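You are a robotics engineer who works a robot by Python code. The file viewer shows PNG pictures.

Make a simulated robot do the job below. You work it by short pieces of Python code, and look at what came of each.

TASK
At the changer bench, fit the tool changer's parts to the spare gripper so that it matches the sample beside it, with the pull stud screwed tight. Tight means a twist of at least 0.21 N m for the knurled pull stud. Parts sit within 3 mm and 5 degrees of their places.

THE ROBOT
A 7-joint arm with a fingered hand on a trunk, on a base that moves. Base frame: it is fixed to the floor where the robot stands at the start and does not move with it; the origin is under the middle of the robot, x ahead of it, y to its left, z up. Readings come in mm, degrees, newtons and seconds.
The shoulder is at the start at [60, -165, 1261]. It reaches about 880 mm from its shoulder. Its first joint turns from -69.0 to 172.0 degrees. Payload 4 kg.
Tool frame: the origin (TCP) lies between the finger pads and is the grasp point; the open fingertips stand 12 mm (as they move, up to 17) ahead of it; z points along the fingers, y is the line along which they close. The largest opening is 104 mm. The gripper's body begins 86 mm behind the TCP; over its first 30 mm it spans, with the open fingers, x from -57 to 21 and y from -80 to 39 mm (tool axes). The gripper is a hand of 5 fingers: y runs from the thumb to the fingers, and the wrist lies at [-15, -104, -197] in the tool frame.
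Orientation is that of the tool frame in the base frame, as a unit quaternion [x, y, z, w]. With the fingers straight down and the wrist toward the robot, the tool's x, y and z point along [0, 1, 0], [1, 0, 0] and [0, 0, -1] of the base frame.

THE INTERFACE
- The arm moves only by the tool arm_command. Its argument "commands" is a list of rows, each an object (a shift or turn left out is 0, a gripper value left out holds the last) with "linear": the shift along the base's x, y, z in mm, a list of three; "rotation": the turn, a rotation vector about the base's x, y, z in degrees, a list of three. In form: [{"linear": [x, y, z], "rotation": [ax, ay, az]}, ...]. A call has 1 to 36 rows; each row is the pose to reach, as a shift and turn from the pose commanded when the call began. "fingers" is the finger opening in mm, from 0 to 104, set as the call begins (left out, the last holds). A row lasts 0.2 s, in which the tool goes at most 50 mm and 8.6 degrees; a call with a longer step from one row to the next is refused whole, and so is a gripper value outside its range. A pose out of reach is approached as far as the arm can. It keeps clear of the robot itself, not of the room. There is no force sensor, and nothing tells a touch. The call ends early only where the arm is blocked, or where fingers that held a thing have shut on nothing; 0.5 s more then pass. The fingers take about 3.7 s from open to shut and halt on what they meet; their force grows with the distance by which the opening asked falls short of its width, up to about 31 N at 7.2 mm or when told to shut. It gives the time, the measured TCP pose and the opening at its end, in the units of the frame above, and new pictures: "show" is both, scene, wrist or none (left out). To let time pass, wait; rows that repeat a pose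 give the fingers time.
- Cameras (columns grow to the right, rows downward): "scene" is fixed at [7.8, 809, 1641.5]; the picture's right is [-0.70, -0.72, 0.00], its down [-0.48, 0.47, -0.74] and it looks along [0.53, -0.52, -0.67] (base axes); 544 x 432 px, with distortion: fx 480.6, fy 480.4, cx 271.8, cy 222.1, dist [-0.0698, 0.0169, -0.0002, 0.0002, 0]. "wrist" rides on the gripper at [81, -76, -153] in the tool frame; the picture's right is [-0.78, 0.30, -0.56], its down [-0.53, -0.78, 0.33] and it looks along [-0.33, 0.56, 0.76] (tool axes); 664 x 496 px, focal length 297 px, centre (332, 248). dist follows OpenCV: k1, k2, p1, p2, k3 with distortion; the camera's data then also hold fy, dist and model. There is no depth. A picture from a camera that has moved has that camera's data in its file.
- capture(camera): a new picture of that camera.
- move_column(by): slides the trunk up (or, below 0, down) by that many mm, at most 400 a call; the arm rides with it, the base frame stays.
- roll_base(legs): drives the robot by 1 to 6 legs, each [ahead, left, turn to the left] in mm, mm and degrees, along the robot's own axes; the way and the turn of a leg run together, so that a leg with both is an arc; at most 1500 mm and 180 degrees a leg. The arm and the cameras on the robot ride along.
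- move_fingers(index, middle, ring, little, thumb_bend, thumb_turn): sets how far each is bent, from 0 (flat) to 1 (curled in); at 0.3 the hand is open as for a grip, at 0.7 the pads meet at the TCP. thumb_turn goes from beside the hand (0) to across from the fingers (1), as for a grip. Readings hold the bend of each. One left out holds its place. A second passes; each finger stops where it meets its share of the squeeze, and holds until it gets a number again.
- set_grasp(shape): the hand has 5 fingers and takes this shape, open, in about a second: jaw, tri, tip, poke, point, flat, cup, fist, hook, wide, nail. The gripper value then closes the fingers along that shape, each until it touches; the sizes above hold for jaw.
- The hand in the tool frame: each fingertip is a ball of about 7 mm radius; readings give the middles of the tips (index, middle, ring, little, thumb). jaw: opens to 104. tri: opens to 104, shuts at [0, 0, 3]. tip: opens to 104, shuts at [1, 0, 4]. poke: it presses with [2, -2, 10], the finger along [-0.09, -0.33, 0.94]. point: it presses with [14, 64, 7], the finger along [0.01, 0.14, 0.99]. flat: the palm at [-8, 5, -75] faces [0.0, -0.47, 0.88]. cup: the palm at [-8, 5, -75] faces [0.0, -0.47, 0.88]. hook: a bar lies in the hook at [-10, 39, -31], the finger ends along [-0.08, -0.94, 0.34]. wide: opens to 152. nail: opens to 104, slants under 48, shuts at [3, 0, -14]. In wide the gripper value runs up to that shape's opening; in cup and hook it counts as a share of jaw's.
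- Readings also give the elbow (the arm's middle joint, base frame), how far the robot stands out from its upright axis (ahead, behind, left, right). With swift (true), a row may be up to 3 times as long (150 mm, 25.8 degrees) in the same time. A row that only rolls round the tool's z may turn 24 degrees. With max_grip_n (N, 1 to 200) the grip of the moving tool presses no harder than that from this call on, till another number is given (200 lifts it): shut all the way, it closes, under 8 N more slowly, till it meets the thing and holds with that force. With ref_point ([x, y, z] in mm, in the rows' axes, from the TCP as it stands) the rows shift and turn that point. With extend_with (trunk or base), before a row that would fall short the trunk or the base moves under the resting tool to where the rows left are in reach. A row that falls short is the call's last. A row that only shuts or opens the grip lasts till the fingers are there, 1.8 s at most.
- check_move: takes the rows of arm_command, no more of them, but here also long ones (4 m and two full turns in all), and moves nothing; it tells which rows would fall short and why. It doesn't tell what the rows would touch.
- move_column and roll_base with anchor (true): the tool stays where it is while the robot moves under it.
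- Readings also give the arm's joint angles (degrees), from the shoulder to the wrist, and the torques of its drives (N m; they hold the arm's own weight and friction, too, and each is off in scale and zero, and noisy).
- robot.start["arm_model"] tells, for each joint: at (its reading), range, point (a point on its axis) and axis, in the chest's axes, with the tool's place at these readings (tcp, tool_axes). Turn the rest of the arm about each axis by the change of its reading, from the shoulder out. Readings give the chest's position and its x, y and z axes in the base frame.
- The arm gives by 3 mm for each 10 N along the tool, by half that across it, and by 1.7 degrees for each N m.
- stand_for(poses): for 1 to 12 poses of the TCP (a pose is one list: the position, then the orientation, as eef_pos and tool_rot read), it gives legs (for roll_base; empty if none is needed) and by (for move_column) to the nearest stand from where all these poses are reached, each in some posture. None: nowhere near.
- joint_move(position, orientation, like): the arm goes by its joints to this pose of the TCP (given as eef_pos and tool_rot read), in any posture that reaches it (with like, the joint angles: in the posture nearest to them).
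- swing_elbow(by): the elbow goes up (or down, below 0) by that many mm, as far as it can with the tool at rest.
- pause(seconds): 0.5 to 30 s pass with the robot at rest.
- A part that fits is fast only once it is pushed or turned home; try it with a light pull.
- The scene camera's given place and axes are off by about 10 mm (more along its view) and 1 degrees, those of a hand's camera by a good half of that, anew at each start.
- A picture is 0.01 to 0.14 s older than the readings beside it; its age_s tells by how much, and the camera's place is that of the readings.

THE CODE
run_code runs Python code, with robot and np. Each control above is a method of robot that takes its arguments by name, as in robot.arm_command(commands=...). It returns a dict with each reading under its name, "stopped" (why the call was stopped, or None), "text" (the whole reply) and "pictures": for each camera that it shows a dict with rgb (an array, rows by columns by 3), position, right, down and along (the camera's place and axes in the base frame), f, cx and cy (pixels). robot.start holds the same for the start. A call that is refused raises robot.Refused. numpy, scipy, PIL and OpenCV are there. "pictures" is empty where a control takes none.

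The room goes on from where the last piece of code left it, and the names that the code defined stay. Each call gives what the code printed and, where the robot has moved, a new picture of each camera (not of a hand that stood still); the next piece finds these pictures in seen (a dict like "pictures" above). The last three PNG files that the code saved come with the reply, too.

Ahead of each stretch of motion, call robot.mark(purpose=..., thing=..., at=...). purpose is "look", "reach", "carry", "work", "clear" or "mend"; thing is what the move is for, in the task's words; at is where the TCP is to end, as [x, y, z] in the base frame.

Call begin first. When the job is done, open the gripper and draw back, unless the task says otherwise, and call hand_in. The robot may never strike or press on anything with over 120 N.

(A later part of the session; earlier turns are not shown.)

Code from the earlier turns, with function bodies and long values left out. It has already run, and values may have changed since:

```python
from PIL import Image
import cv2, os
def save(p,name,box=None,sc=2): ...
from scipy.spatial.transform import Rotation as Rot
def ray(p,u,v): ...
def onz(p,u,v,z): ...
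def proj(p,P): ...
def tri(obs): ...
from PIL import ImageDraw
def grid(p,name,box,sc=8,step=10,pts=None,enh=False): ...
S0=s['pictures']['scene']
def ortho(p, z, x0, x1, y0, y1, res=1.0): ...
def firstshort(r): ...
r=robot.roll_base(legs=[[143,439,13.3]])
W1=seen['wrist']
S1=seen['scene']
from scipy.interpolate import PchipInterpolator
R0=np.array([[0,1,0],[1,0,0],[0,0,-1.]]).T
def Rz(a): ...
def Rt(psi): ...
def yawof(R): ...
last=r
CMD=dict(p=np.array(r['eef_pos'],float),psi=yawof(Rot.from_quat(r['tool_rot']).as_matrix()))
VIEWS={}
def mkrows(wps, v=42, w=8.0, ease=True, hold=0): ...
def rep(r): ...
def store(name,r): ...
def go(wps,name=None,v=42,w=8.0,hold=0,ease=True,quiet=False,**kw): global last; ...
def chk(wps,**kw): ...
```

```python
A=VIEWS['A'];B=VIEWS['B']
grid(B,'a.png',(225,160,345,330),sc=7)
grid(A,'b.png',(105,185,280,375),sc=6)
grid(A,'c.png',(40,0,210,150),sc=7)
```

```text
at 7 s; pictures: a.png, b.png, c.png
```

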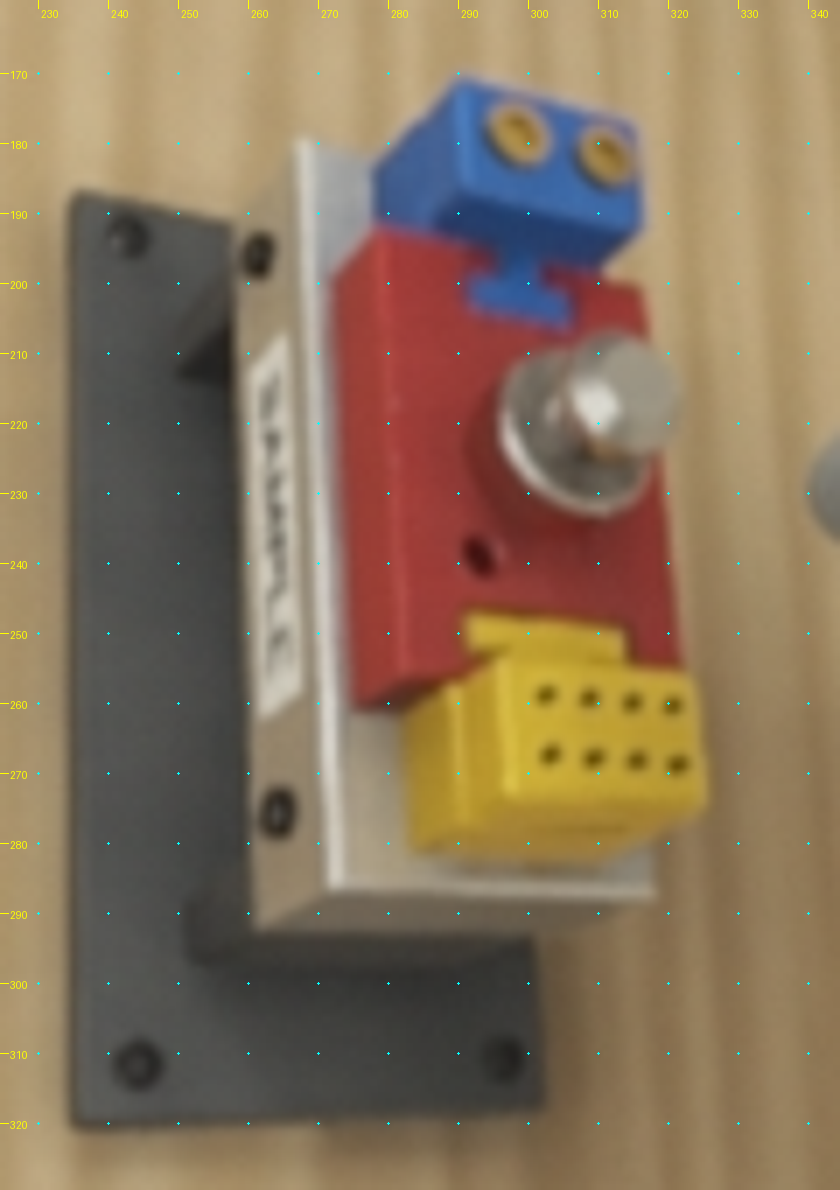

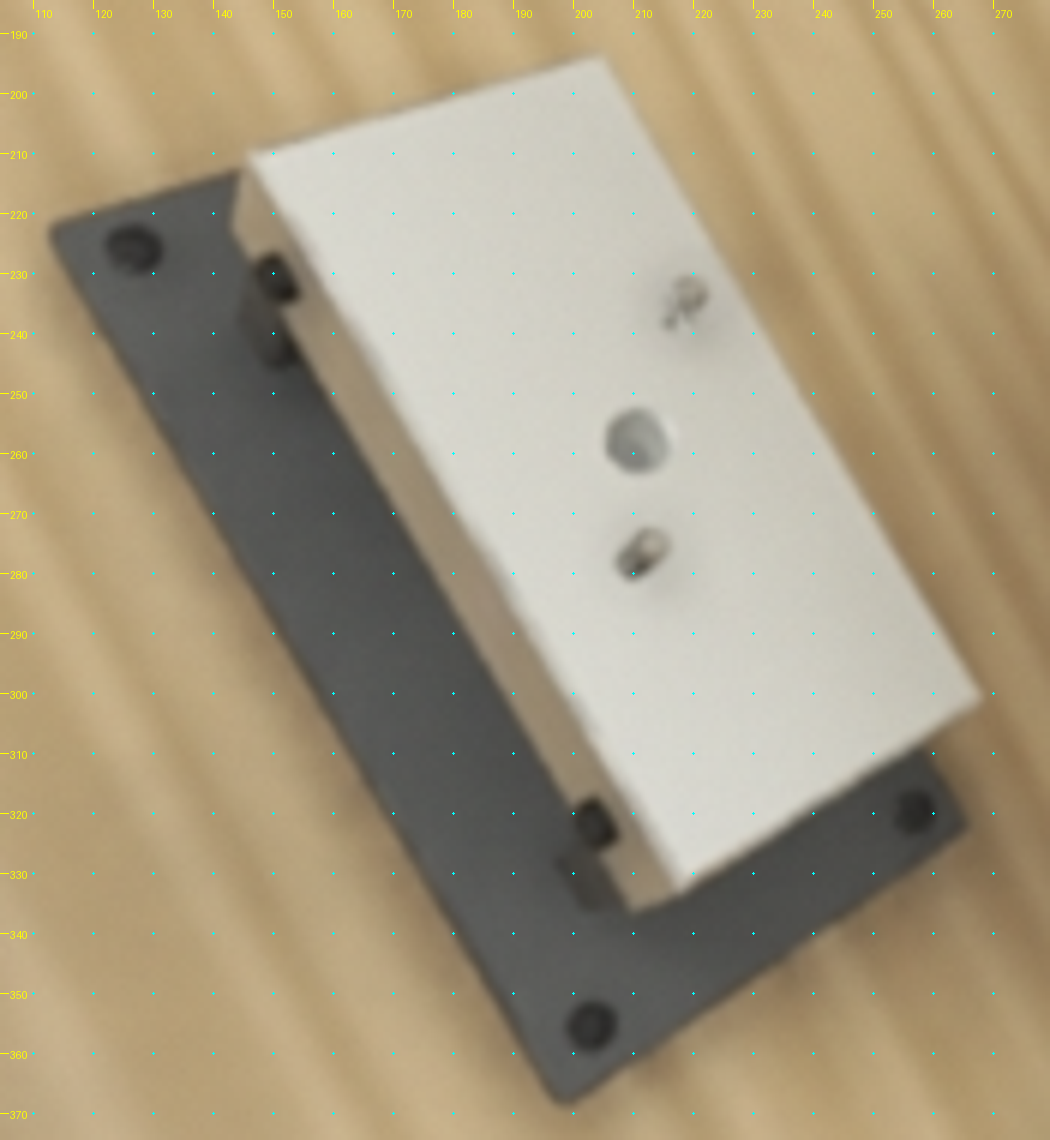

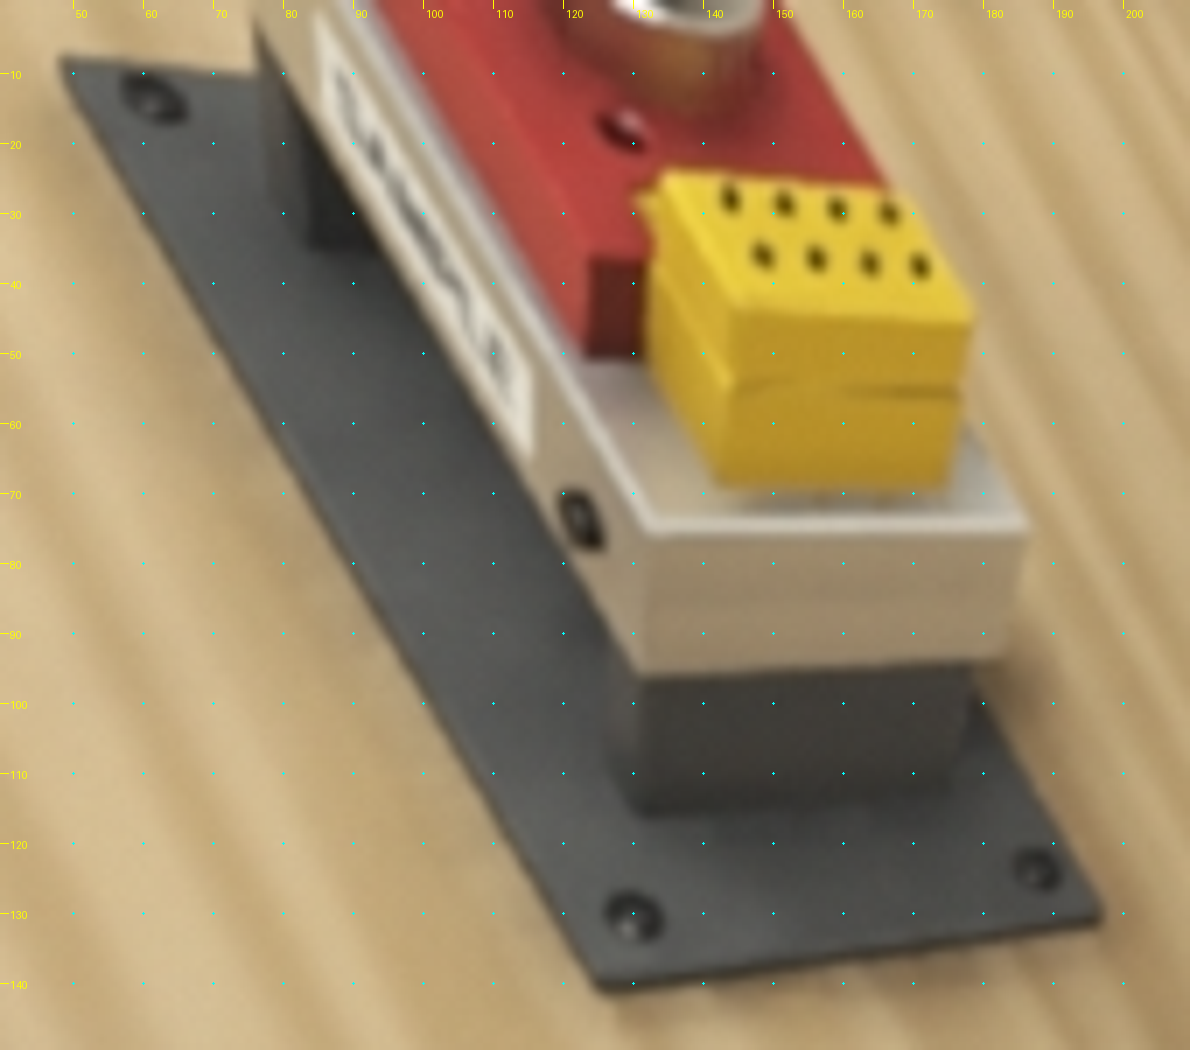

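```python
def multi(items,name,cols=None):
    ims=[]
    for it in items:
        p,box,sc=it[:3]; pts=it[3] if len(it)>3 else None
        grid(p,'_t.bmp',box,sc=sc,pts=pts); ims.append(Image.open('_t.bmp').copy())
    cols=cols or len(ims)
    rows=[ims[i:i+cols] for i in range(0,len(ims),cols)]
    Wd=max(sum(i.width+4 for i in r) for r in rows);H=sum(max(i.height for i in r)+4 for r in rows)
    o=Image.new('RGB',(Wd,H));y=0
    for r in rows:
        x=0
        for i in r:o.paste(i,(x,y));x+=i.width+4
        y+=max(i.height for i in r)+4
    o.save(name)
multi([(B,(170,395,295,496),6),(W1,(0,90,105,235),6),(A,(230,425,295,485),8),(A,(290,330,365,430),6)],'a.png',2)
grid(S0,'b.png',(75,215,240,392),sc=7)
for n in ('W1','A','B'):
    V=VIEWS[n];R=Rot.from_quat(V['q']).as_matrix()
    print(n,R.T@(V['position']-V['eef']),np.round(R.T@np.c_[V['right'],V['down'],V['along']],4).T.tolist())
print(last['text'])
```

```text
W1 [  80.49  -75.57 -152.35] [[-0.7777, 0.2946, -0.5554], [-0.5332, -0.777, 0.3346], [-0.3329, 0.5563, 0.7613]]
A [  81.47  -76.11 -151.21] [[-0.7756, 0.2968, -0.557], [-0.5368, -0.7744, 0.3349], [-0.332, 0.5587, 0.7601]]
B [  80.37  -77.12 -153.53] [[-0.7762, 0.2963, -0.5565], [-0.5344, -0.7776, 0.3314], [-0.3345, 0.5546, 0.7619]]
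time: 7.4
eef_pos: [530.1, 822.8, 1089.8]
tool_rot: [0.132, 0.991, 0.001, 0.0]
opening: 103.9
shape: jaw
bend: [0.3, 0.3, 0.3, 0.3, 0.3, 0.97]
fingertips: [[5.6, 57.9, 3.4], [-11.0, 59.6, 3.5], [-27.6, 57.7, -0.2], [-43.3, 57.1, -19.1], [-0.7, -59.4, 1.6]]
joint angles: [83.6, -0.7, -77.0, 81.3, -110.7, 66.7, -160.3]
joint torques: [12.89, -0.43, 7.43, 0.93, -0.24, -0.62, 0.03]
elbow: [512.2, 405.8, 1226.2]
joints allow a turn about the tool's z of: [90.0, 0.0]
trunk travel left (down, up): [-756.0, 154.0]
robot x, y, heading: [93.9, 448.0, 13.0]
stands out: [585.0, 240.0, 329.0, 240.0]
chest position: [95.7, 451.2, 1260.5]
chest axes: [[0.9744, 0.225, -0.003], [-0.225, 0.9744, 0.0004], [0.0031, 0.0003, 1.0]]
at 7 s; pictures: a.png, b.png
```

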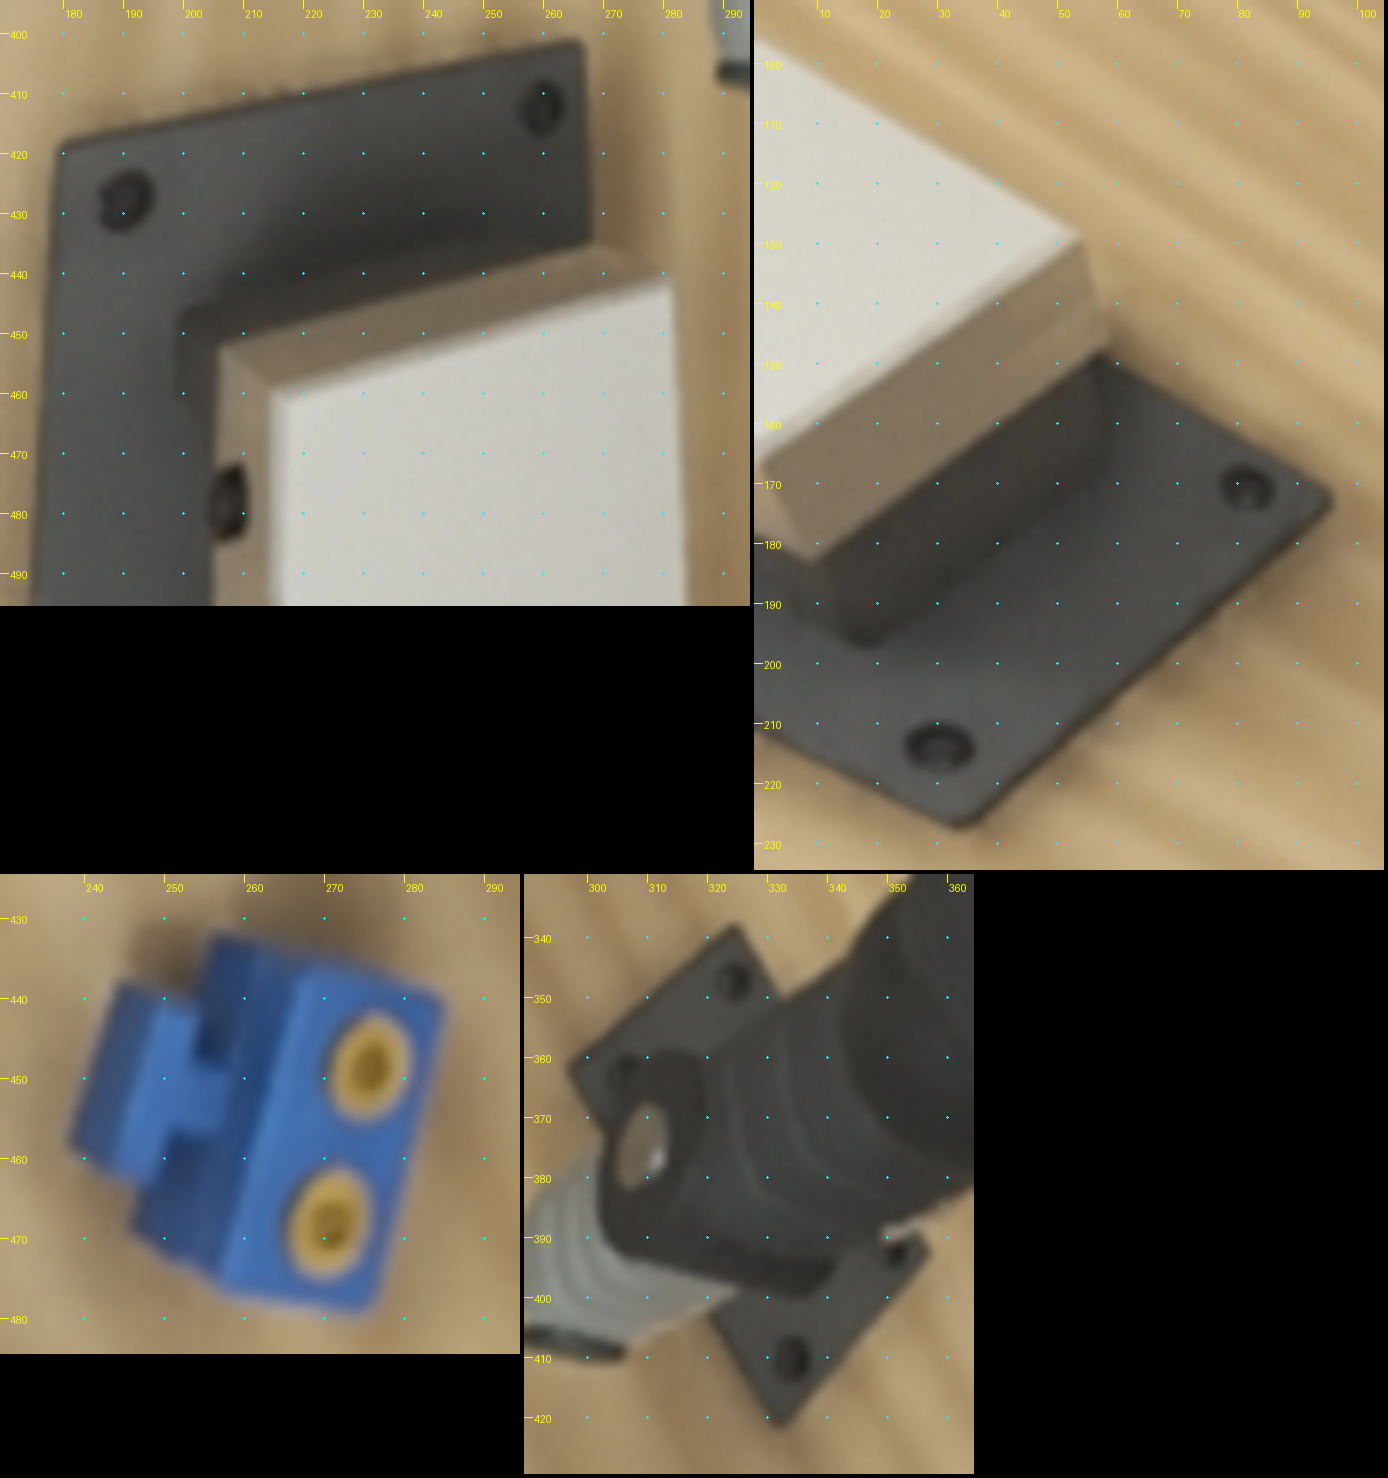

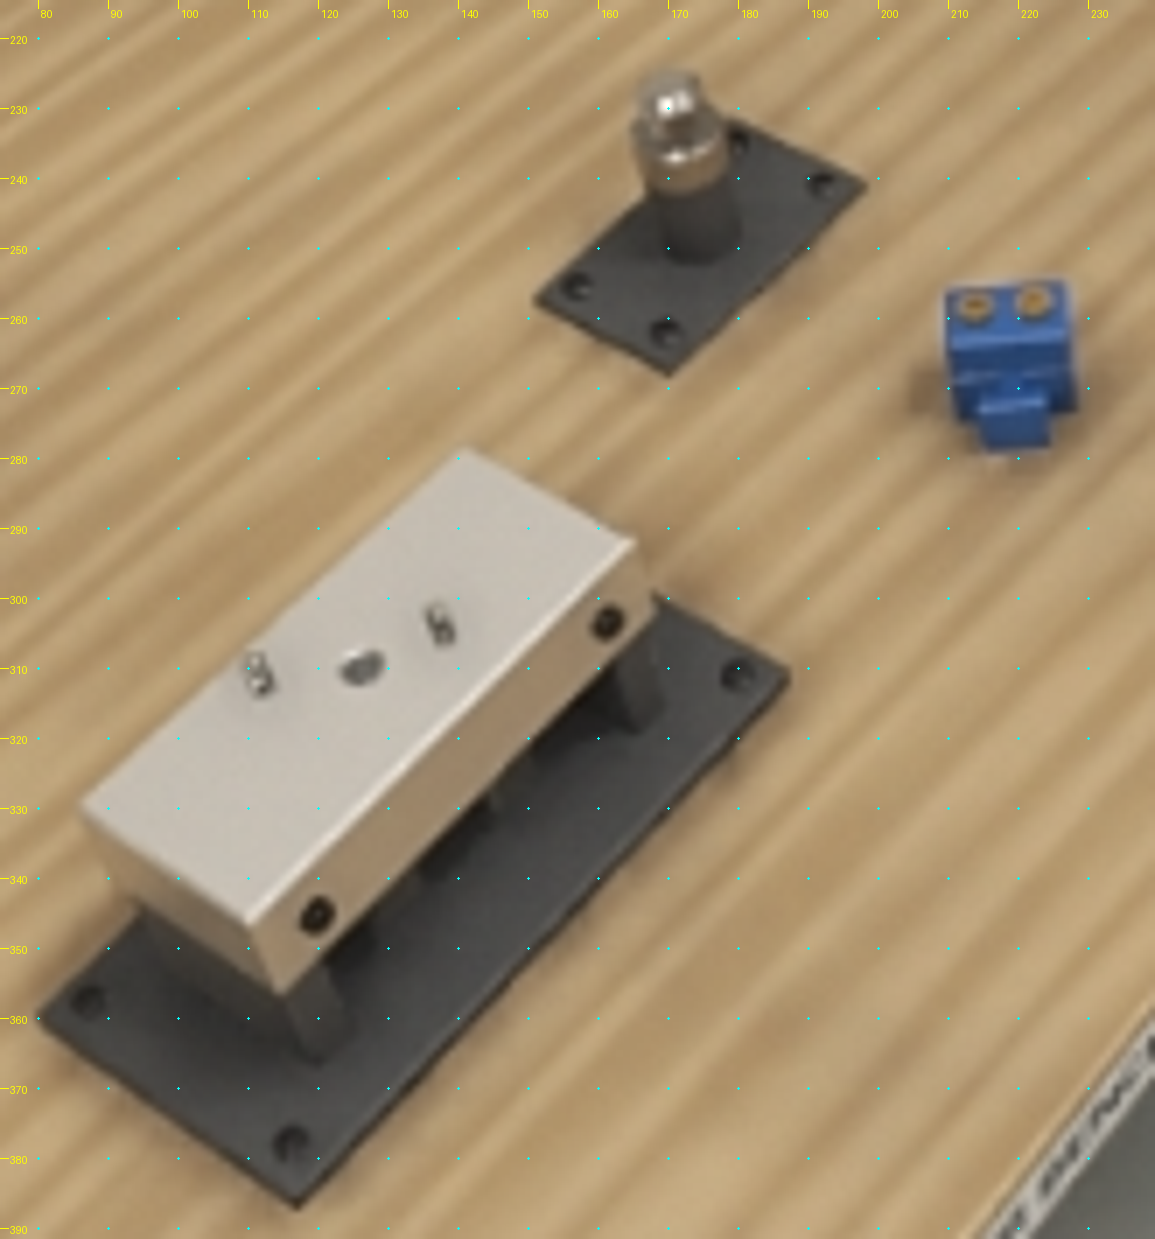

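```python
from scipy.optimize import least_squares
OBS={}
def ob(view,**k):
    for n,uv in k.items(): OBS[(view,n)]=np.array(uv,float)
ob('S',gsFL=(86.9,357.5),gsNL=(116,377.7),gsNR=(179.9,311),ghole=(126.2,309.8),gbL=(119.8,345.2),gbR=(161.3,303.4),
   gFL=(85.7,329.5),gNL=(110,346.6),gNR=(165.6,291.8),gFR=(141,278.1),
   tsFL=(156.9,255.3),tsNL=(169.6,262),tsNR=(191.7,240.9),bp1=(213.7,258.3),bp2=(222.3,257.5),
   rh=(264.8,198.1),rd1=(256.9,194.2),rd2=(272.8,200.7),ssNR=(41.2,414.2),ssFR=(13.8,391.2),sbR=(9.4,412.7))
ob('W1',gsNR=(30.3,213.9),gsFR=(81.6,170.8),gFR=(54.6,128.9),tsFL=(180,179.7),tsNL=(165,197),tsNR=(213.4,226.4),tsFR=(225.5,208.9),bp1=(149.1,258),bp2=(150.9,272.1),
   rh=(307.5,325.3),rd1=(313.9,311.8),rd2=(303.4,338.7))
ob('A',gsNL=(126.8,226),gsNR=(203,355.4),gsFR=(256.9,319.6),ghole=(210.6,257.9),gbL=(150.4,230.9),gbR=(203.5,321.7),gNL=(145.2,209.9),gFL=(204.8,193.4),gFR=(268.4,301.2),gNR=(217.4,333.6),
   tsFL=(324.2,347.2),tsNR=(334.1,410.1),bp1=(275.7,448.6),bp2=(270.7,468.2),ssNL=(61.6,13.7),ssNR=(130,130.6),ssFR=(187.6,123.9),sbR=(122.5,73.9),
   sy1=(143.9,28),sy4=(166.6,29.9),sy5=(148.6,36),sy8=(170.9,37.5),sd2=(128.5,18.1))
ob('B',gsNL=(190.3,428),gsFL=(259.5,412.5),gNL=(214.6,459.2),gFL=(281.6,440.6),gbL=(207.5,478.4),ssNL=(242.9,193.3),ssNR=(244.3,311.6),ssFR=(296.4,310.9),sbR=(264.2,275.6),
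   sy1=(302.6,258.7),sy4=(320.6,260.2),sy5=(303.2,267.3),sy8=(321.4,268.7),sd2=(293.5,238.9))
HP0=np.array([80.8,-76.2,-152.6]);HR0=Rot.from_matrix(np.array([[-0.7765,0.296,-0.5563],[-0.5348,-0.7763,0.3336],[-0.333,0.5565,0.7611]]).T).as_matrix()
def camR(p): return Rot.from_matrix(np.c_[p['right'],p['down'],p['along']]).as_matrix()
def toolprior(V):
    Rc=camR(V);R1=Rc@HR0.T;R2=Rot.from_quat(V['q']).as_matrix()
    R=Rot.from_matrix([R1,R2]).mean().as_matrix()
    p1=V['position']-R@HP0
    return (p1+V['eef'])/2,R
def mkcam(p,pos,R):
    q=dict(p);q['position']=pos;q['right'],q['down'],q['along']=R.T;return q
PLANES=[['gsFL','gsNL','gsNR','gsFR','ssNL','ssNR','ssFR','tsFL','tsNL','tsNR','tsFR'],['gFL','gNL','gNR','gFR','ghole'],['rh','rd1','rd2'],['bp1','bp2'],['sy1','sy4','sy5','sy8'],['gbL','gbR','sbR']]
rv=lambda v:Rot.from_rotvec(np.radians(v)).as_matrix()
LM={};CAM={};TOOL={};HE={}
def BA(verbose=True,sp=0.7,sr=0.1):
    vs=sorted({v for v,n in OBS if v!='S'})
    cnt={}
    for v,n in OBS: cnt[n]=cnt.get(n,0)+1
    ns=sorted(n for n in cnt if cnt[n]>1)
    pri={v:toolprior(VIEWS[v]) for v in vs}
    X0=np.array([LM[n] if n in LM else tri([((S0 if v=='S' else VIEWS[v]),*uv) for (v,m),uv in OBS.items() if m==n])[0] for n in ns])
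    idx={v:([ns.index(n) for (w,n) in OBS if w==v and n in ns],np.array([uv for (w,n),uv in OBS.items() if w==v and n in ns])) for v in vs+['S']}
    RS=camR(S0)
    def unpack(x):
        hp=HP0+x[:3];hR=HR0@rv(x[3:6])
        cams={'S':mkcam(S0,S0['position']+x[6:9],RS@rv(x[9:12]))};tools={}
        for i,v in enumerate(vs):
            d=x[13+6*i:19+6*i];p=pri[v][0]+d[:3];R=rv(d[3:])@pri[v][1]
            cams[v]=mkcam(VIEWS[v],p+R@hp,R@hR);cams[v]['f']=296.8+x[12];tools[v]=(p,R)
        return hp,hR,cams,tools,X0+x[13+6*len(vs):].reshape(-1,3)
    def res(x):
        hp,hR,cams,tools,X=unpack(x)
        r=[((proj(cams[v],X[idx[v][0]])-idx[v][1])/0.25).ravel() for v in vs+['S']]
        r+=[x[:3]/4,x[3:6]/0.5,x[6:9]/10,x[9:12]/1.,x[12:13]/0.3]
        d=x[13:13+6*len(vs)].reshape(-1,6);r+=[(d[:,:3]/sp).ravel(),(d[:,3:]/sr).ravel()]
        for pl in PLANES:
            z=np.array([X[ns.index(n),2] for n in pl if n in ns])
            if len(z)>1:r.append((z-z.mean())/0.25)
        return np.concatenate(r)
    sol=least_squares(res,np.zeros(13+6*len(vs)+3*len(ns)),loss='soft_l1',f_scale=2.)
    hp,hR,cams,tools,X=unpack(sol.x)
    sd=np.sqrt(np.diag(np.linalg.inv(sol.jac.T@sol.jac)))
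    HE.update(p=hp,R=hR,f=296.8+sol.x[12]);CAM.update(cams);TOOL.update(tools);LM.update(dict(zip(ns,X)))
    print('cost',round(sol.cost,1),'HE',sol.x[:6],'sd',sd[:6],'S',sol.x[6:12],'df',round(sol.x[12],2))
    for i,v in enumerate(vs+['S']):
        e=proj(cams[v],X[idx[v][0]])-idx[v][1];k=np.argmax(np.linalg.norm(e,axis=1))
        ex=''
        if v!='S' and 'cmd' in VIEWS[v]: ex='tool-cmd %s %.2f tilt %s'%(tools[v][0]-VIEWS[v]['cmd'][0],(yawof(tools[v][1])-VIEWS[v]['cmd'][1]+180)%360-180,np.degrees(tools[v][1][:2,2]))
        print(v,'rms %.2f'%np.sqrt((e**2).mean()),'worst',ns[idx[v][0][k]],e[k],sol.x[13+6*i:19+6*i] if v!='S' else '',ex)
    if verbose:
        for n,x,s_ in zip(ns,X,sd[13+6*len(vs):].reshape(-1,3)): print(n,x,s_)
BA()
```

```text
cost 20.9 HE [ 2.03 -4.74  0.35 -0.16  0.56 -0.12] sd [3.04 3.51 3.78 0.26 0.23 0.28] S [-22.29   7.3    2.07  -0.71  -0.96   0.74] df -0.16
A rms 0.11 worst tsFL [0.37 0.12] [-0.83 -0.3   0.1  -0.04 -0.   -0.01] tool-cmd [-2.48 -0.22 -0.25] -0.38 tilt [-0.1  -0.07]
B rms 0.07 worst ssNR [-0.21  0.1 ] [ 0.39  0.04 -0.1  -0.02 -0.01  0.06] tool-cmd [0.61 2.23 0.15] -0.15 tilt [0.04 0.03]
W1 rms 0.11 worst tsFL [-0.28 -0.09] [ 0.43  0.22 -0.01  0.03 -0.04 -0.05] 
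S rms 0.14 worst ghole [-0.07  0.48]  
bp1 [597.85 422.1  880.31] [4.87 3.36 5.63]
bp2 [586.43 407.69 880.3 ] [4.78 3.32 5.63]
gFL [591.69 722.85 922.39] [4.83 3.92 5.31]
gFR [625.17 580.93 922.33] [5.02 3.56 5.31]
gNL [528.25 708.62 922.31] [4.21 3.51 5.31]
gNR [561.28 565.83 922.34] [4.42 3.15 5.31]
gbL [530.61 691.44 905.71] [4.22 3.43 5.43]
gbR [555.97 582.78 905.67] [4.38 3.16 5.43]
ghole [576.81 645.31 922.48] [4.61 3.48 5.32]
gsFL [595.07 742.15 845.95] [4.97 4.09 5.9 ]
gsFR [636.49 566.44 845.98] [5.22 3.62 5.9 ]
gsNL [518.2  723.95 846.  ] [4.21 3.58 5.9 ]
gsNR [559.37 548.19 846.02] [4.48 3.12 5.9 ]
rd1 [707.46 193.8  863.57] [6.46 5.02 6.1 ]
rd2 [660.19 183.87 863.58] [6.01 4.84 6.09]
rh [681.78 190.41 863.57] [6.2  4.91 6.09]
sbR [546.26 893.59 905.57] [4.81 4.92 5.43]
sd2 [558.95 933.28 947.52] [5.02 5.3  5.17]
ssFR [626.4  876.91 845.96] [5.56 5.19 5.9 ]
ssNL [ 508.18 1035.45  845.89] [5.05 6.19 5.9 ]
ssNR [549.21 859.   845.91] [4.79 4.7  5.89]
sy1 [566.31 903.37 964.8 ] [4.97 5.03 5.03]
sy4 [590.07 909.2  964.8 ] [5.2  5.18 5.03]
sy5 [568.57 893.45 964.8 ] [4.96 4.95 5.03]
sy8 [592.19 899.08 964.88] [5.19 5.1  5.03]
tsFL [725.65 491.58 845.84] [6.13 4.1  5.9 ]
tsNL [687.95 482.31 845.85] [5.75 3.86 5.9 ]
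tsNR [706.1  406.05 845.87] [5.98 4.06 5.9 ]
at 7 s; pictures: none, as the robot has not moved
```

```python
def handcam(V=None): 
    q=mkcam(V or A,HE['p'],HE['R']);q['f']=HE['f'];return q
def sph(cam,c,r,n=24):
    d=c-cam['position'];D=np.linalg.norm(d);d=d/D
    a=np.cross(d,[0.3,0.2,1]);a/=np.linalg.norm(a);b=np.cross(d,a);t=np.linspace(0,2*np.pi,n,endpoint=False)
    return proj(cam,c+r/np.sqrt(1-r*r/D/D)*(np.outer(np.cos(t),a)+np.outer(np.sin(t),b)))
def overlay(p,box,sc,lines=(),pts=(),step=10,gam=1.0):
    a=p['rgb'] if isinstance(p,dict) else p
    if gam!=1: a=(255*(a/255.)**gam).astype(np.uint8)
    grid(a,'_t.bmp',box,sc=sc,pts=pts,step=step);im=Image.open('_t.bmp').copy();d=ImageDraw.Draw(im)
    for L in lines:
        col=(0,255,0)
        if isinstance(L,tuple):L,col=L
        d.line([((u-box[0]+.5)*sc,(v-box[1]+.5)*sc) for u,v in L],fill=col)
    return im
def tile(ims,name,cols=None):
    cols=cols or len(ims)
    rows=[ims[i:i+cols] for i in range(0,len(ims),cols)]
    Wd=max(sum(i.width+4 for i in r) for r in rows);H=sum(max(i.height for i in r)+4 for r in rows)
    o=Image.new('RGB',(Wd,H));y=0
    for r in rows:
        x=0
        for i in r:o.paste(i,(x,y));x+=i.width+4
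        y+=max(i.height for i in r)+4
    o.save(name)
cl=lambda L:np.r_[L,L[:1]]
hc=handcam();h0=mkcam(A,HP0,HR0)
L=[cl(sph(hc,t,7)) for t in B['tips']]+[(cl(sph(h0,t,7)),(255,0,0)) for t in B['tips']]
p,R=TOOL['B'];LB=[cl(sph(CAM['S'],p+R@t,7)) for t in B['tips']]
p,R=TOOL['A'];LA=[cl(sph(CAM['S'],p+R@t,7)) for t in B['tips']]
p,R=TOOL['W1'];LW=[cl(sph(CAM['S'],p+R@t,7)) for t in B['tips']]
tile([overlay(B,(330,195,430,275),8,L,gam=.7),overlay(B,(275,350,345,425),8,L,gam=.7)],'a.png')
print(LA[0][0],LA[4][0])
tile([overlay(B['scene'],(20,290,70,330),10,LB),overlay(S1,(220,95,300,160),10,LW),overlay(A['scene'],(50,165,190,245),9,LA)],'b.png',2)
```

```text
[113.06 219.05] [180.43 215.93]
at 7 s; pictures: a.png, b.png
```

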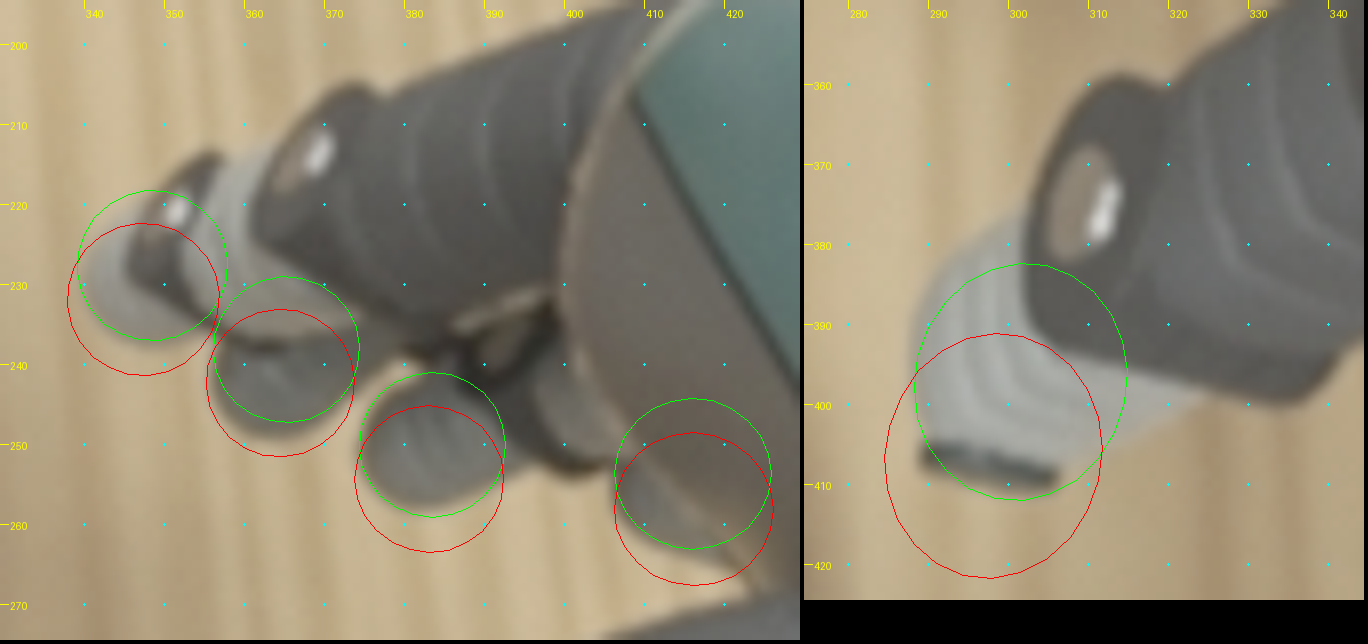

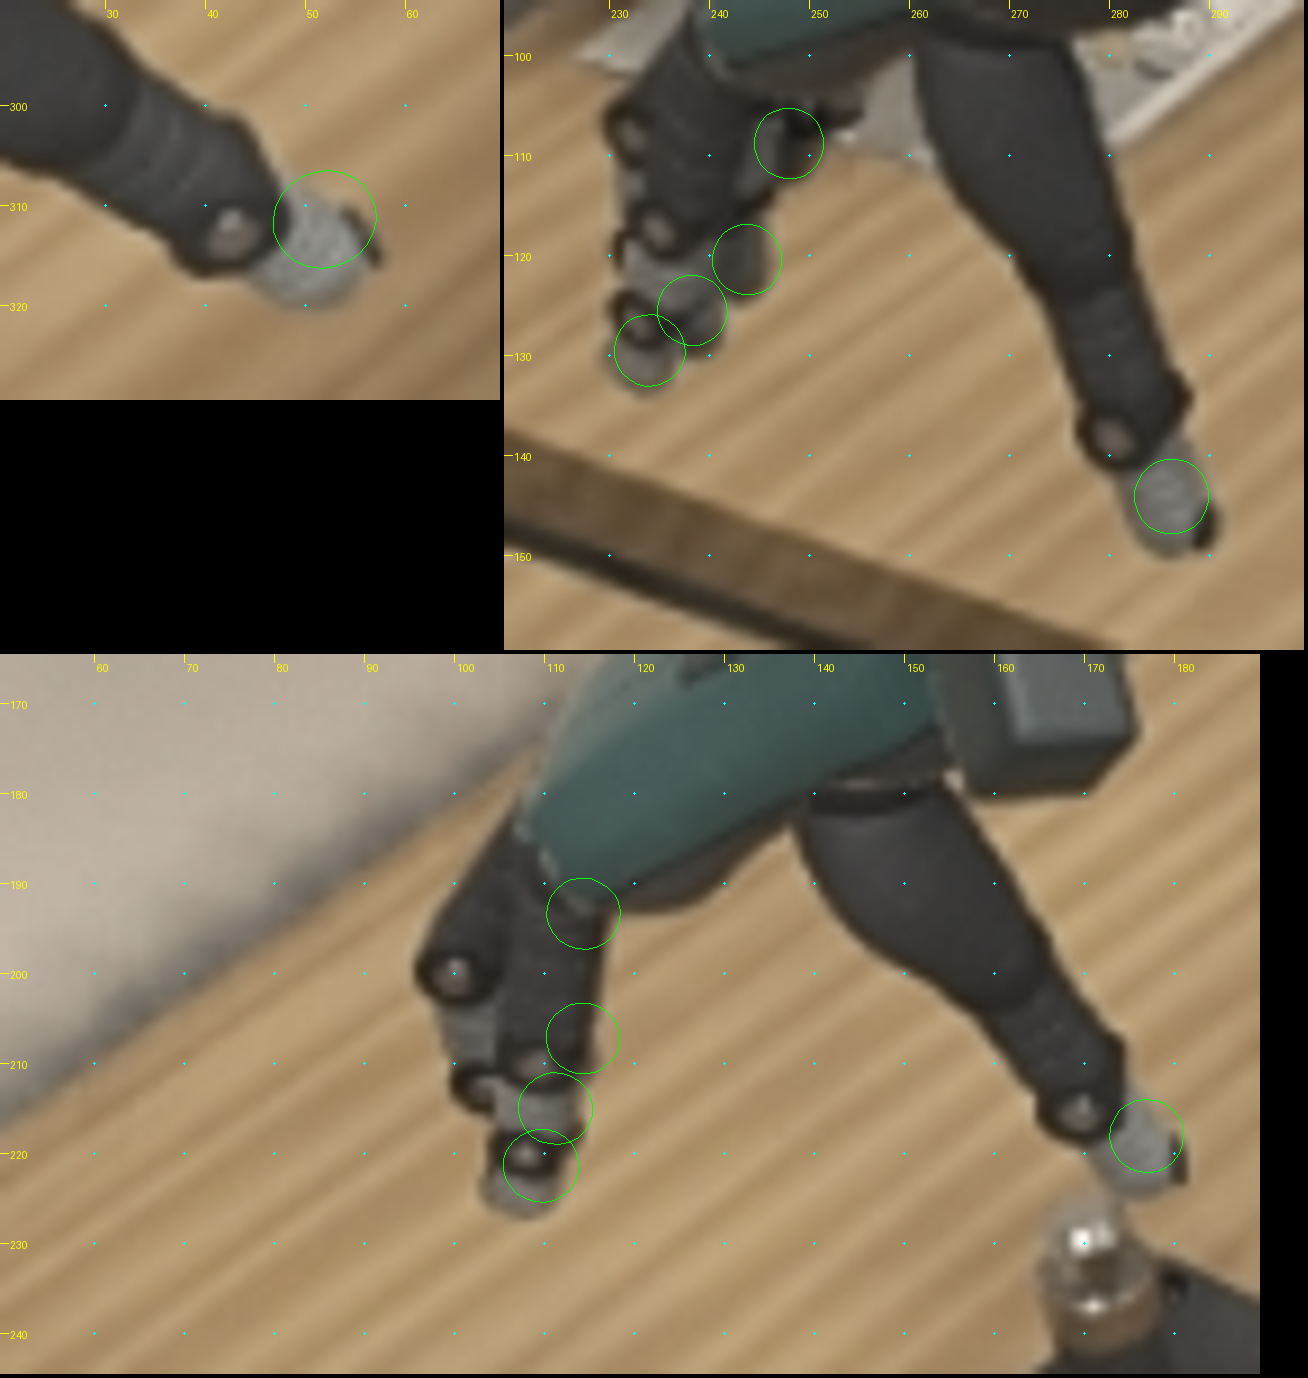

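```python
TI,TM,TR,TT=np.array([[6,59,3.3],[-11,59,3.7],[-28,60,0],[-.3,-60,1.8]])
HOBS=[(TI,(348.5,228.8),.7),(TM,(364.7,240.3),.7),(TR,(382.7,249),.7),(TT,(302,394.5),2)]
SOBS=[('W1',TI,(233,130.3),.5),('W1',TT,(286,146),.5),('A',TI,(107,223.2),.5),('A',TT,(176,220.3),.5),('B',TT,(50.7,314.8),.5)]
def BA(verbose=True,sp=0.7,sr=0.1):
    vs=[v for v in VIEWS if any(w==v for w,n in OBS)]
    cnt={}
    for v,n in OBS: cnt[n]=cnt.get(n,0)+1
    ns=sorted(n for n in cnt if cnt[n]>1)
    pri={v:toolprior(VIEWS[v]) for v in vs}
    X0=np.array([LM[n] if n in LM else tri([((S0 if v=='S' else VIEWS[v]),*uv) for (v,m),uv in OBS.items() if m==n])[0] for n in ns])
    idx={v:([ns.index(n) for (w,n) in OBS if w==v and n in ns],np.array([uv for (w,n),uv in OBS.items() if w==v and n in ns])) for v in vs+['S']}
    pls=[[ns.index(n) for n in pl if n in ns] for pl in PLANES]
    RS=camR(S0)
    def unpack(x):
        hp=HP0+x[:3];hR=HR0@rv(x[3:6])
        cams={'S':mkcam(S0,S0['position']+x[6:9],RS@rv(x[9:12]))};tools={}
        D=x[13:13+6*len(vs)].reshape(-1,6);RR=rv(D[:,3:])
        for i,v in enumerate(vs):
            p=pri[v][0]+D[i,:3];R=RR[i]@pri[v][1]
            cams[v]=mkcam(VIEWS[v],p+R@hp,R@hR);cams[v]['f']=296.8+x[12];tools[v]=(p,R)
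        return hp,hR,cams,tools,X0+x[13+6*len(vs):].reshape(-1,3)
    def extra(hp,hR,cams,tools):
        h=mkcam(A,hp,hR)
        return [(proj(h,t)[0]-uv)/s_ for t,uv,s_ in HOBS]+[(proj(cams['S'],tools[v][0]+tools[v][1]@t)[0]-uv)/s_ for v,t,uv,s_ in SOBS]
    def res(x):
        hp,hR,cams,tools,X=unpack(x)
        r=[((proj(cams[v],X[idx[v][0]])-idx[v][1])/0.2).ravel() for v in vs+['S']]
        r+=[x[:3]/4,x[3:6]/0.5,x[6:9]/12,x[9:12]/1.,x[12:13]/0.3]
        d=x[13:13+6*len(vs)].reshape(-1,6);r+=[(d[:,:3]/sp).ravel(),(d[:,3:]/sr).ravel()]
        for pl in pls:
            z=X[pl,2]
            if len(z)>1:r.append((z-z.mean())/0.25)
        return np.concatenate(r+extra(hp,hR,cams,tools))
    sol=least_squares(res,np.zeros(13+6*len(vs)+3*len(ns)))
    sol=least_squares(res,sol.x,loss='soft_l1',f_scale=2.,max_nfev=8)
    hp,hR,cams,tools,X=unpack(sol.x)
    sd=np.sqrt(np.diag(np.linalg.inv(sol.jac.T@sol.jac)))
    HE.update(p=hp,R=hR,f=296.8+sol.x[12]);CAM.update(cams);TOOL.update(tools);LM.update(dict(zip(ns,X)))
    print('cost',round(sol.cost,1),'HE',sol.x[:6],'sd',sd[:6],'S',sol.x[6:12],'df',round(sol.x[12],2))
    print('extra',np.concatenate(extra(hp,hR,cams,tools)))
    for i,v in enumerate(vs+['S']):
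        e=proj(cams[v],X[idx[v][0]])-idx[v][1];k=np.argmax(np.linalg.norm(e,axis=1))
        ex=''
        if v!='S' and 'cmd' in VIEWS[v]: ex='tool-cmd %s %.2f tilt %s'%(tools[v][0]-VIEWS[v]['cmd'][0],(yawof(tools[v][1])-VIEWS[v]['cmd'][1]+180)%360-180,np.degrees(tools[v][1][:2,2]))
        print(v,'rms %.2f'%np.sqrt((e**2).mean()),'worst',ns[idx[v][0][k]],e[k],sol.x[13+6*i:19+6*i] if v!='S' else '',ex)
    for n,x,s_ in zip(ns,X,sd[13+6*len(vs):].reshape(-1,3)):
        if verbose is True or (verbose and n in verbose): print(n,x,s_)
BA()
def ang(v): return np.degrees(np.arctan2(v[1],v[0]))
print('gripper yaw',ang(LM['gFL']+LM['gNL']-LM['gFR']-LM['gNR'])-90,ang(LM['gsFL']+LM['gsNL']-LM['gsFR']-LM['gsNR'])-90)
zr=LM['rh'][2]
for uv in [(287,302.5),(316,297.5),(326.8,347),(297.5,356.3)]: print(onz(CAM['W1'],*uv,zr))
for uv in [(247.7,191.9),(280.3,190.2),(282.2,204.2),(248.5,206.2)]: print(onz(CAM['S'],*uv,zr))
```

```text
cost 33.0 HE [ 5.51 -8.4  -5.82 -0.2   0.54 -0.22] sd [0.76 0.87 0.88 0.15 0.16 0.1 ] S [-19.87   3.31   2.19  -0.69  -0.96   0.7 ] df -0.28
extra [ 0.05 -0.85 -0.55  0.08  0.48  0.43  0.18 -1.1  -0.37  1.01 -0.22 -0.05  0.84  0.11 -0.02 -0.3   0.19 -1.22]
W1 rms 0.11 worst tsFL [-0.29 -0.07] [ 0.37  0.22  0.08  0.06 -0.05 -0.03] 
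A rms 0.10 worst tsFL [0.36 0.12] [-0.59 -0.12  0.21 -0.03 -0.04 -0.02] tool-cmd [-2.23 -0.05 -0.14] -0.39 tilt [-0.07 -0.06]
B rms 0.08 worst ssNR [-0.21  0.09] [ 0.24 -0.11 -0.31 -0.05 -0.01  0.04] tool-cmd [ 0.46  2.08 -0.06] -0.17 tilt [ 0.04 -0.  ]
S rms 0.14 worst ghole [-0.1   0.49]  
bp1 [591.38 423.62 891.67] [1.33 0.72 1.76]
bp2 [580.12 409.37 891.65] [1.3  0.74 1.76]
gFL [584.88 720.19 933.34] [1.23 0.74 1.58]
gFR [618.1  580.37 933.25] [1.28 0.59 1.59]
gNL [522.41 706.14 933.21] [1.07 0.69 1.59]
gNR [555.09 565.45 933.26] [1.13 0.57 1.59]
gbL [524.74 689.18 916.91] [1.09 0.68 1.66]
gbR [549.82 582.13 916.85] [1.15 0.58 1.67]
ghole [570.26 643.78 933.48] [1.17 0.62 1.6 ]
gsFL [588.23 739.04 857.98] [1.41 0.89 1.91]
gsFR [629.2  566.02 858.04] [1.48 0.66 1.91]
gsNL [512.48 721.1  858.08] [1.16 0.8  1.9 ]
gsNR [553.18 547.96 858.09] [1.27 0.61 1.9 ]
rd1 [700.28 198.   874.42] [2.34 1.61 2.61]
rd2 [653.56 188.12 874.44] [2.08 1.63 2.61]
rh [674.9  194.61 874.42] [2.19 1.61 2.61]
sbR [539.97 888.23 916.68] [1.25 1.26 1.67]
sd2 [552.45 927.47 957.81] [1.3  1.43 1.68]
ssFR [618.9  871.77 858.  ] [1.57 1.35 1.9 ]
ssNL [ 502.34 1027.58  857.89] [1.39 1.96 1.91]
ssNR [542.91 854.11 857.92] [1.32 1.22 1.9 ]
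sy1 [559.74 898.09 974.83] [1.27 1.24 1.56]
sy4 [583.14 903.85 974.83] [1.34 1.28 1.56]
sy5 [561.98 888.34 974.83] [1.27 1.21 1.56]
sy8 [585.23 893.86 974.95] [1.34 1.24 1.56]
tsFL [717.25 492.26 857.81] [1.81 0.76 1.9 ]
tsNL [680.09 483.07 857.83] [1.68 0.74 1.91]
tsNR [698.09 407.86 857.84] [1.76 0.86 1.9 ]
gripper yaw 13.219646594919752 13.274718702284972
[679.95 244.55 874.42]
[722.63 208.83 874.42]
[669.71 145.93 874.42]
[626.75 181.12 874.42]
[723.69 208.3  874.42]
[669.56 145.41 874.42]
[627.34 180.69 874.42]
[680.83 244.09 874.42]
at 7 s; pictures: none, as the robot has not moved
```

```python
wp=[(640,420,1060,5),(675,195,945,-40)]
if chk(wp):
    robot.mark(purpose="reach",thing="red changer plate",at=[675,195,875])
    r=robot.set_grasp(shape='tri');print(r['fingertips'],r['bend'])
    r=go(wp,'C',fingers=80)
    print(r['fingertips'],r['bend'])
    save(VIEWS['C'],'a.png',sc=2)
```

```text
18 every row is in reach
[[9.3, 57.7, 3.1], [-8.7, 59.4, 4.0], [-25.7, -6.6, -51.9], [-37.2, -9.4, -56.6], [-0.7, -59.4, 1.6]] [0.31, 0.3, 0.93, 0.93, 0.3, 0.97]
t 12.4 stopped None eef [675.7, 194.2, 944.1] yaw -40.10 z-axis [-0.2   0.16] | cmd [675. 195. 945.] -40.0 err [ 0.7 -0.8 -0.9] open 78.3
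   j [61.3, 71.3, -76.6, 108.9, -140.3, 82.4, -83.2] tq [8.04, 3.66, 6.62, 0.77, -0.6, 0.1, -0.06] trunk [-756.0, 154.0]
[[8.9, 46.2, 3.8], [-8.6, 46.8, 4.3], [-24.9, -7.5, -54.5], [-37.4, -8.1, -62.6], [0.2, -49.0, 3.0]] [0.39, 0.39, 0.95, 0.96, 0.41, 0.99]
at 12 s; pictures: scene, wrist, a.png
```

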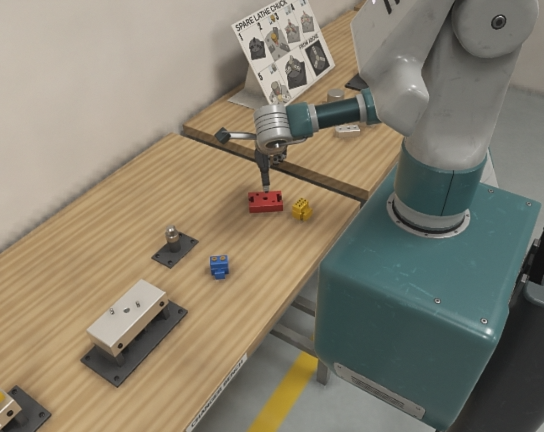

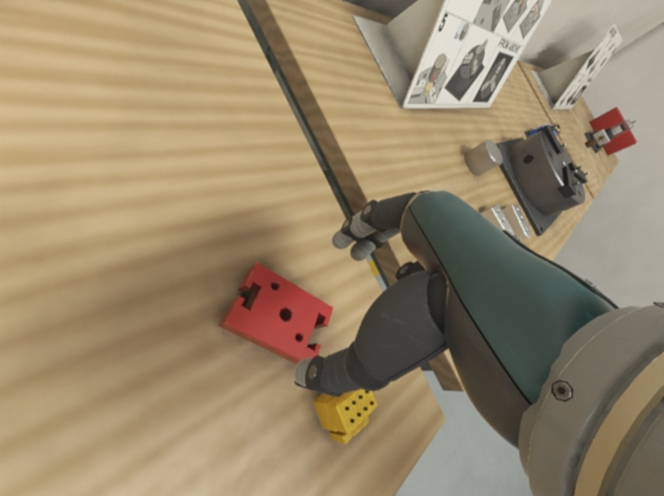

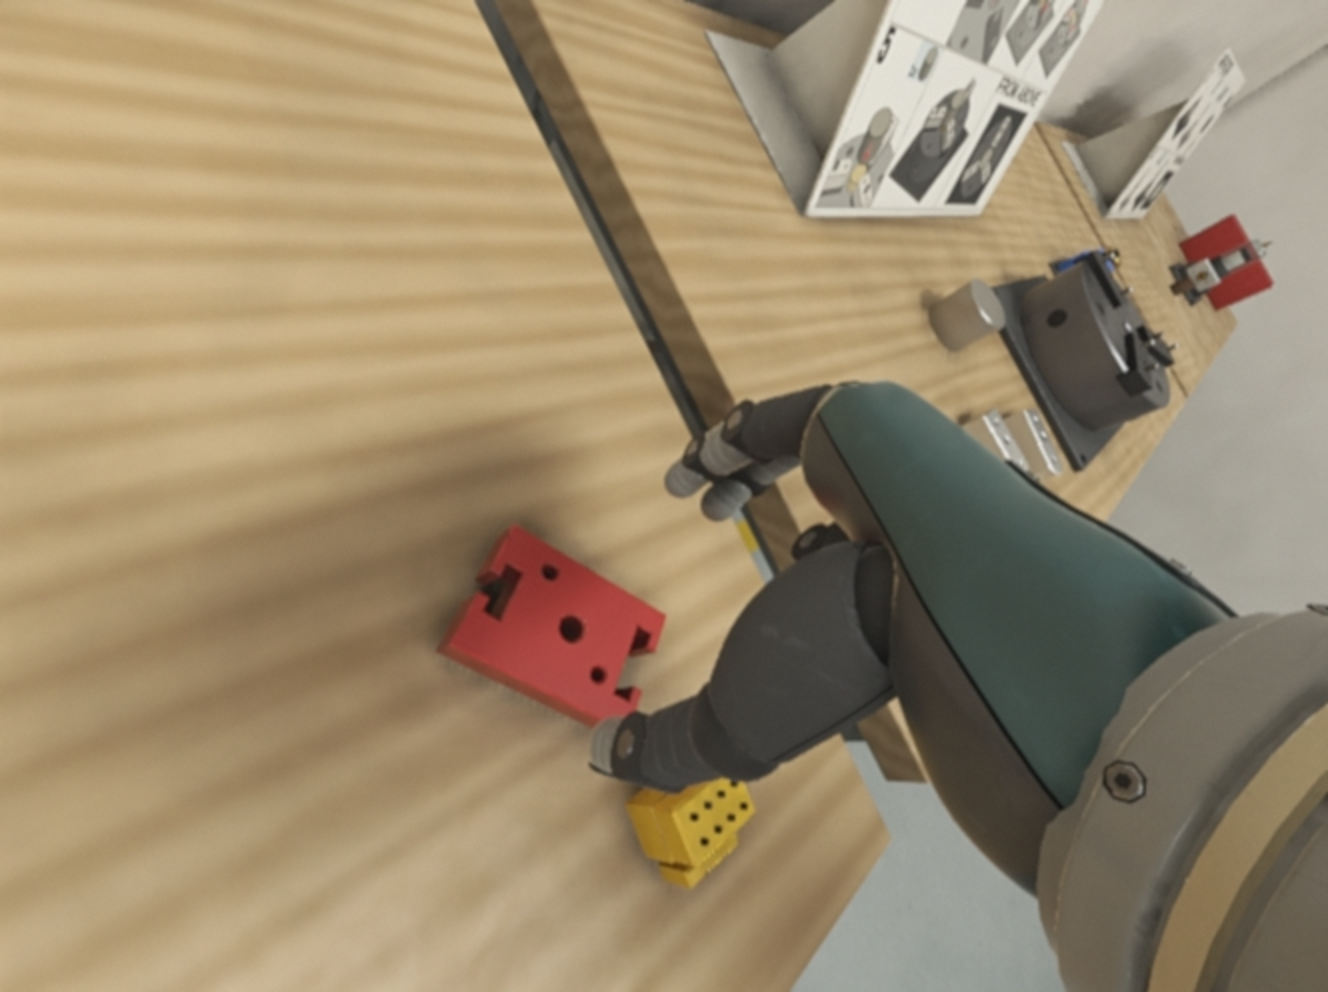

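```python
C=VIEWS['C']
grid(C,'a.png',(210,255,345,370),sc=8)
multi([(C,(305,380,385,450),10),(S0,(285,190,320,225),20)],'b.png')
def blob(p,uv,r=4,ch=None,dark=True,it=4):
    a=p['rgb'].astype(float);g=a.mean(2) if ch is None else a[...,ch]
    if not dark:g=-g
    u,v=uv
    for _ in range(it):
        t=np.arange(-r-1,r+1.01,0.25);U,V=np.meshgrid(u+t,v+t)
        G=cv2.remap(g.astype(np.float32),U.astype(np.float32),V.astype(np.float32),cv2.INTER_CUBIC)
        d=np.hypot(U-u,V-v);bg=np.median(G[(d>r-.5)&(d<r+1)]);lo=np.percentile(G[d<r],4)
        w=np.clip(((bg-G)/(bg-lo)-.25)/.4,0,1)*(d<r)
        u,v=(w*U).sum()/w.sum(),(w*V).sum()/w.sum()
    return np.array([u,v])
for uv,r_ in [((285.5,314),9),((274.5,286),6),((298.5,337),6),((346.7,408.5),4),((352,420.5),4),((371.5,403),4),((360,396.5),4)]: print(uv,blob(C,uv,r_,0))
for n in ('rh','rd1','rd2'): print(n,blob(W1,OBS['W1',n],5 if n=='rh' else 3.2,0),blob(S0,OBS['S',n],4 if n=='rh' else 2.5,0))
```

```text
(285.5, 314) [285.16 314.09]
(274.5, 286) [274.39 285.87]
(298.5, 337) [298.51 337.16]
(346.7, 408.5) [346.69 408.05]
(352, 420.5) [351.77 420.35]
(371.5, 403) [371.37 402.6 ]
(360, 396.5) [360.1  396.64]
rh [307.43 325.42] [264.92 198.13]
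rd1 [313.89 311.81] [257.06 194.17]
rd2 [303.44 338.83] [272.88 200.85]
at 12 s; pictures: a.png, b.png
```

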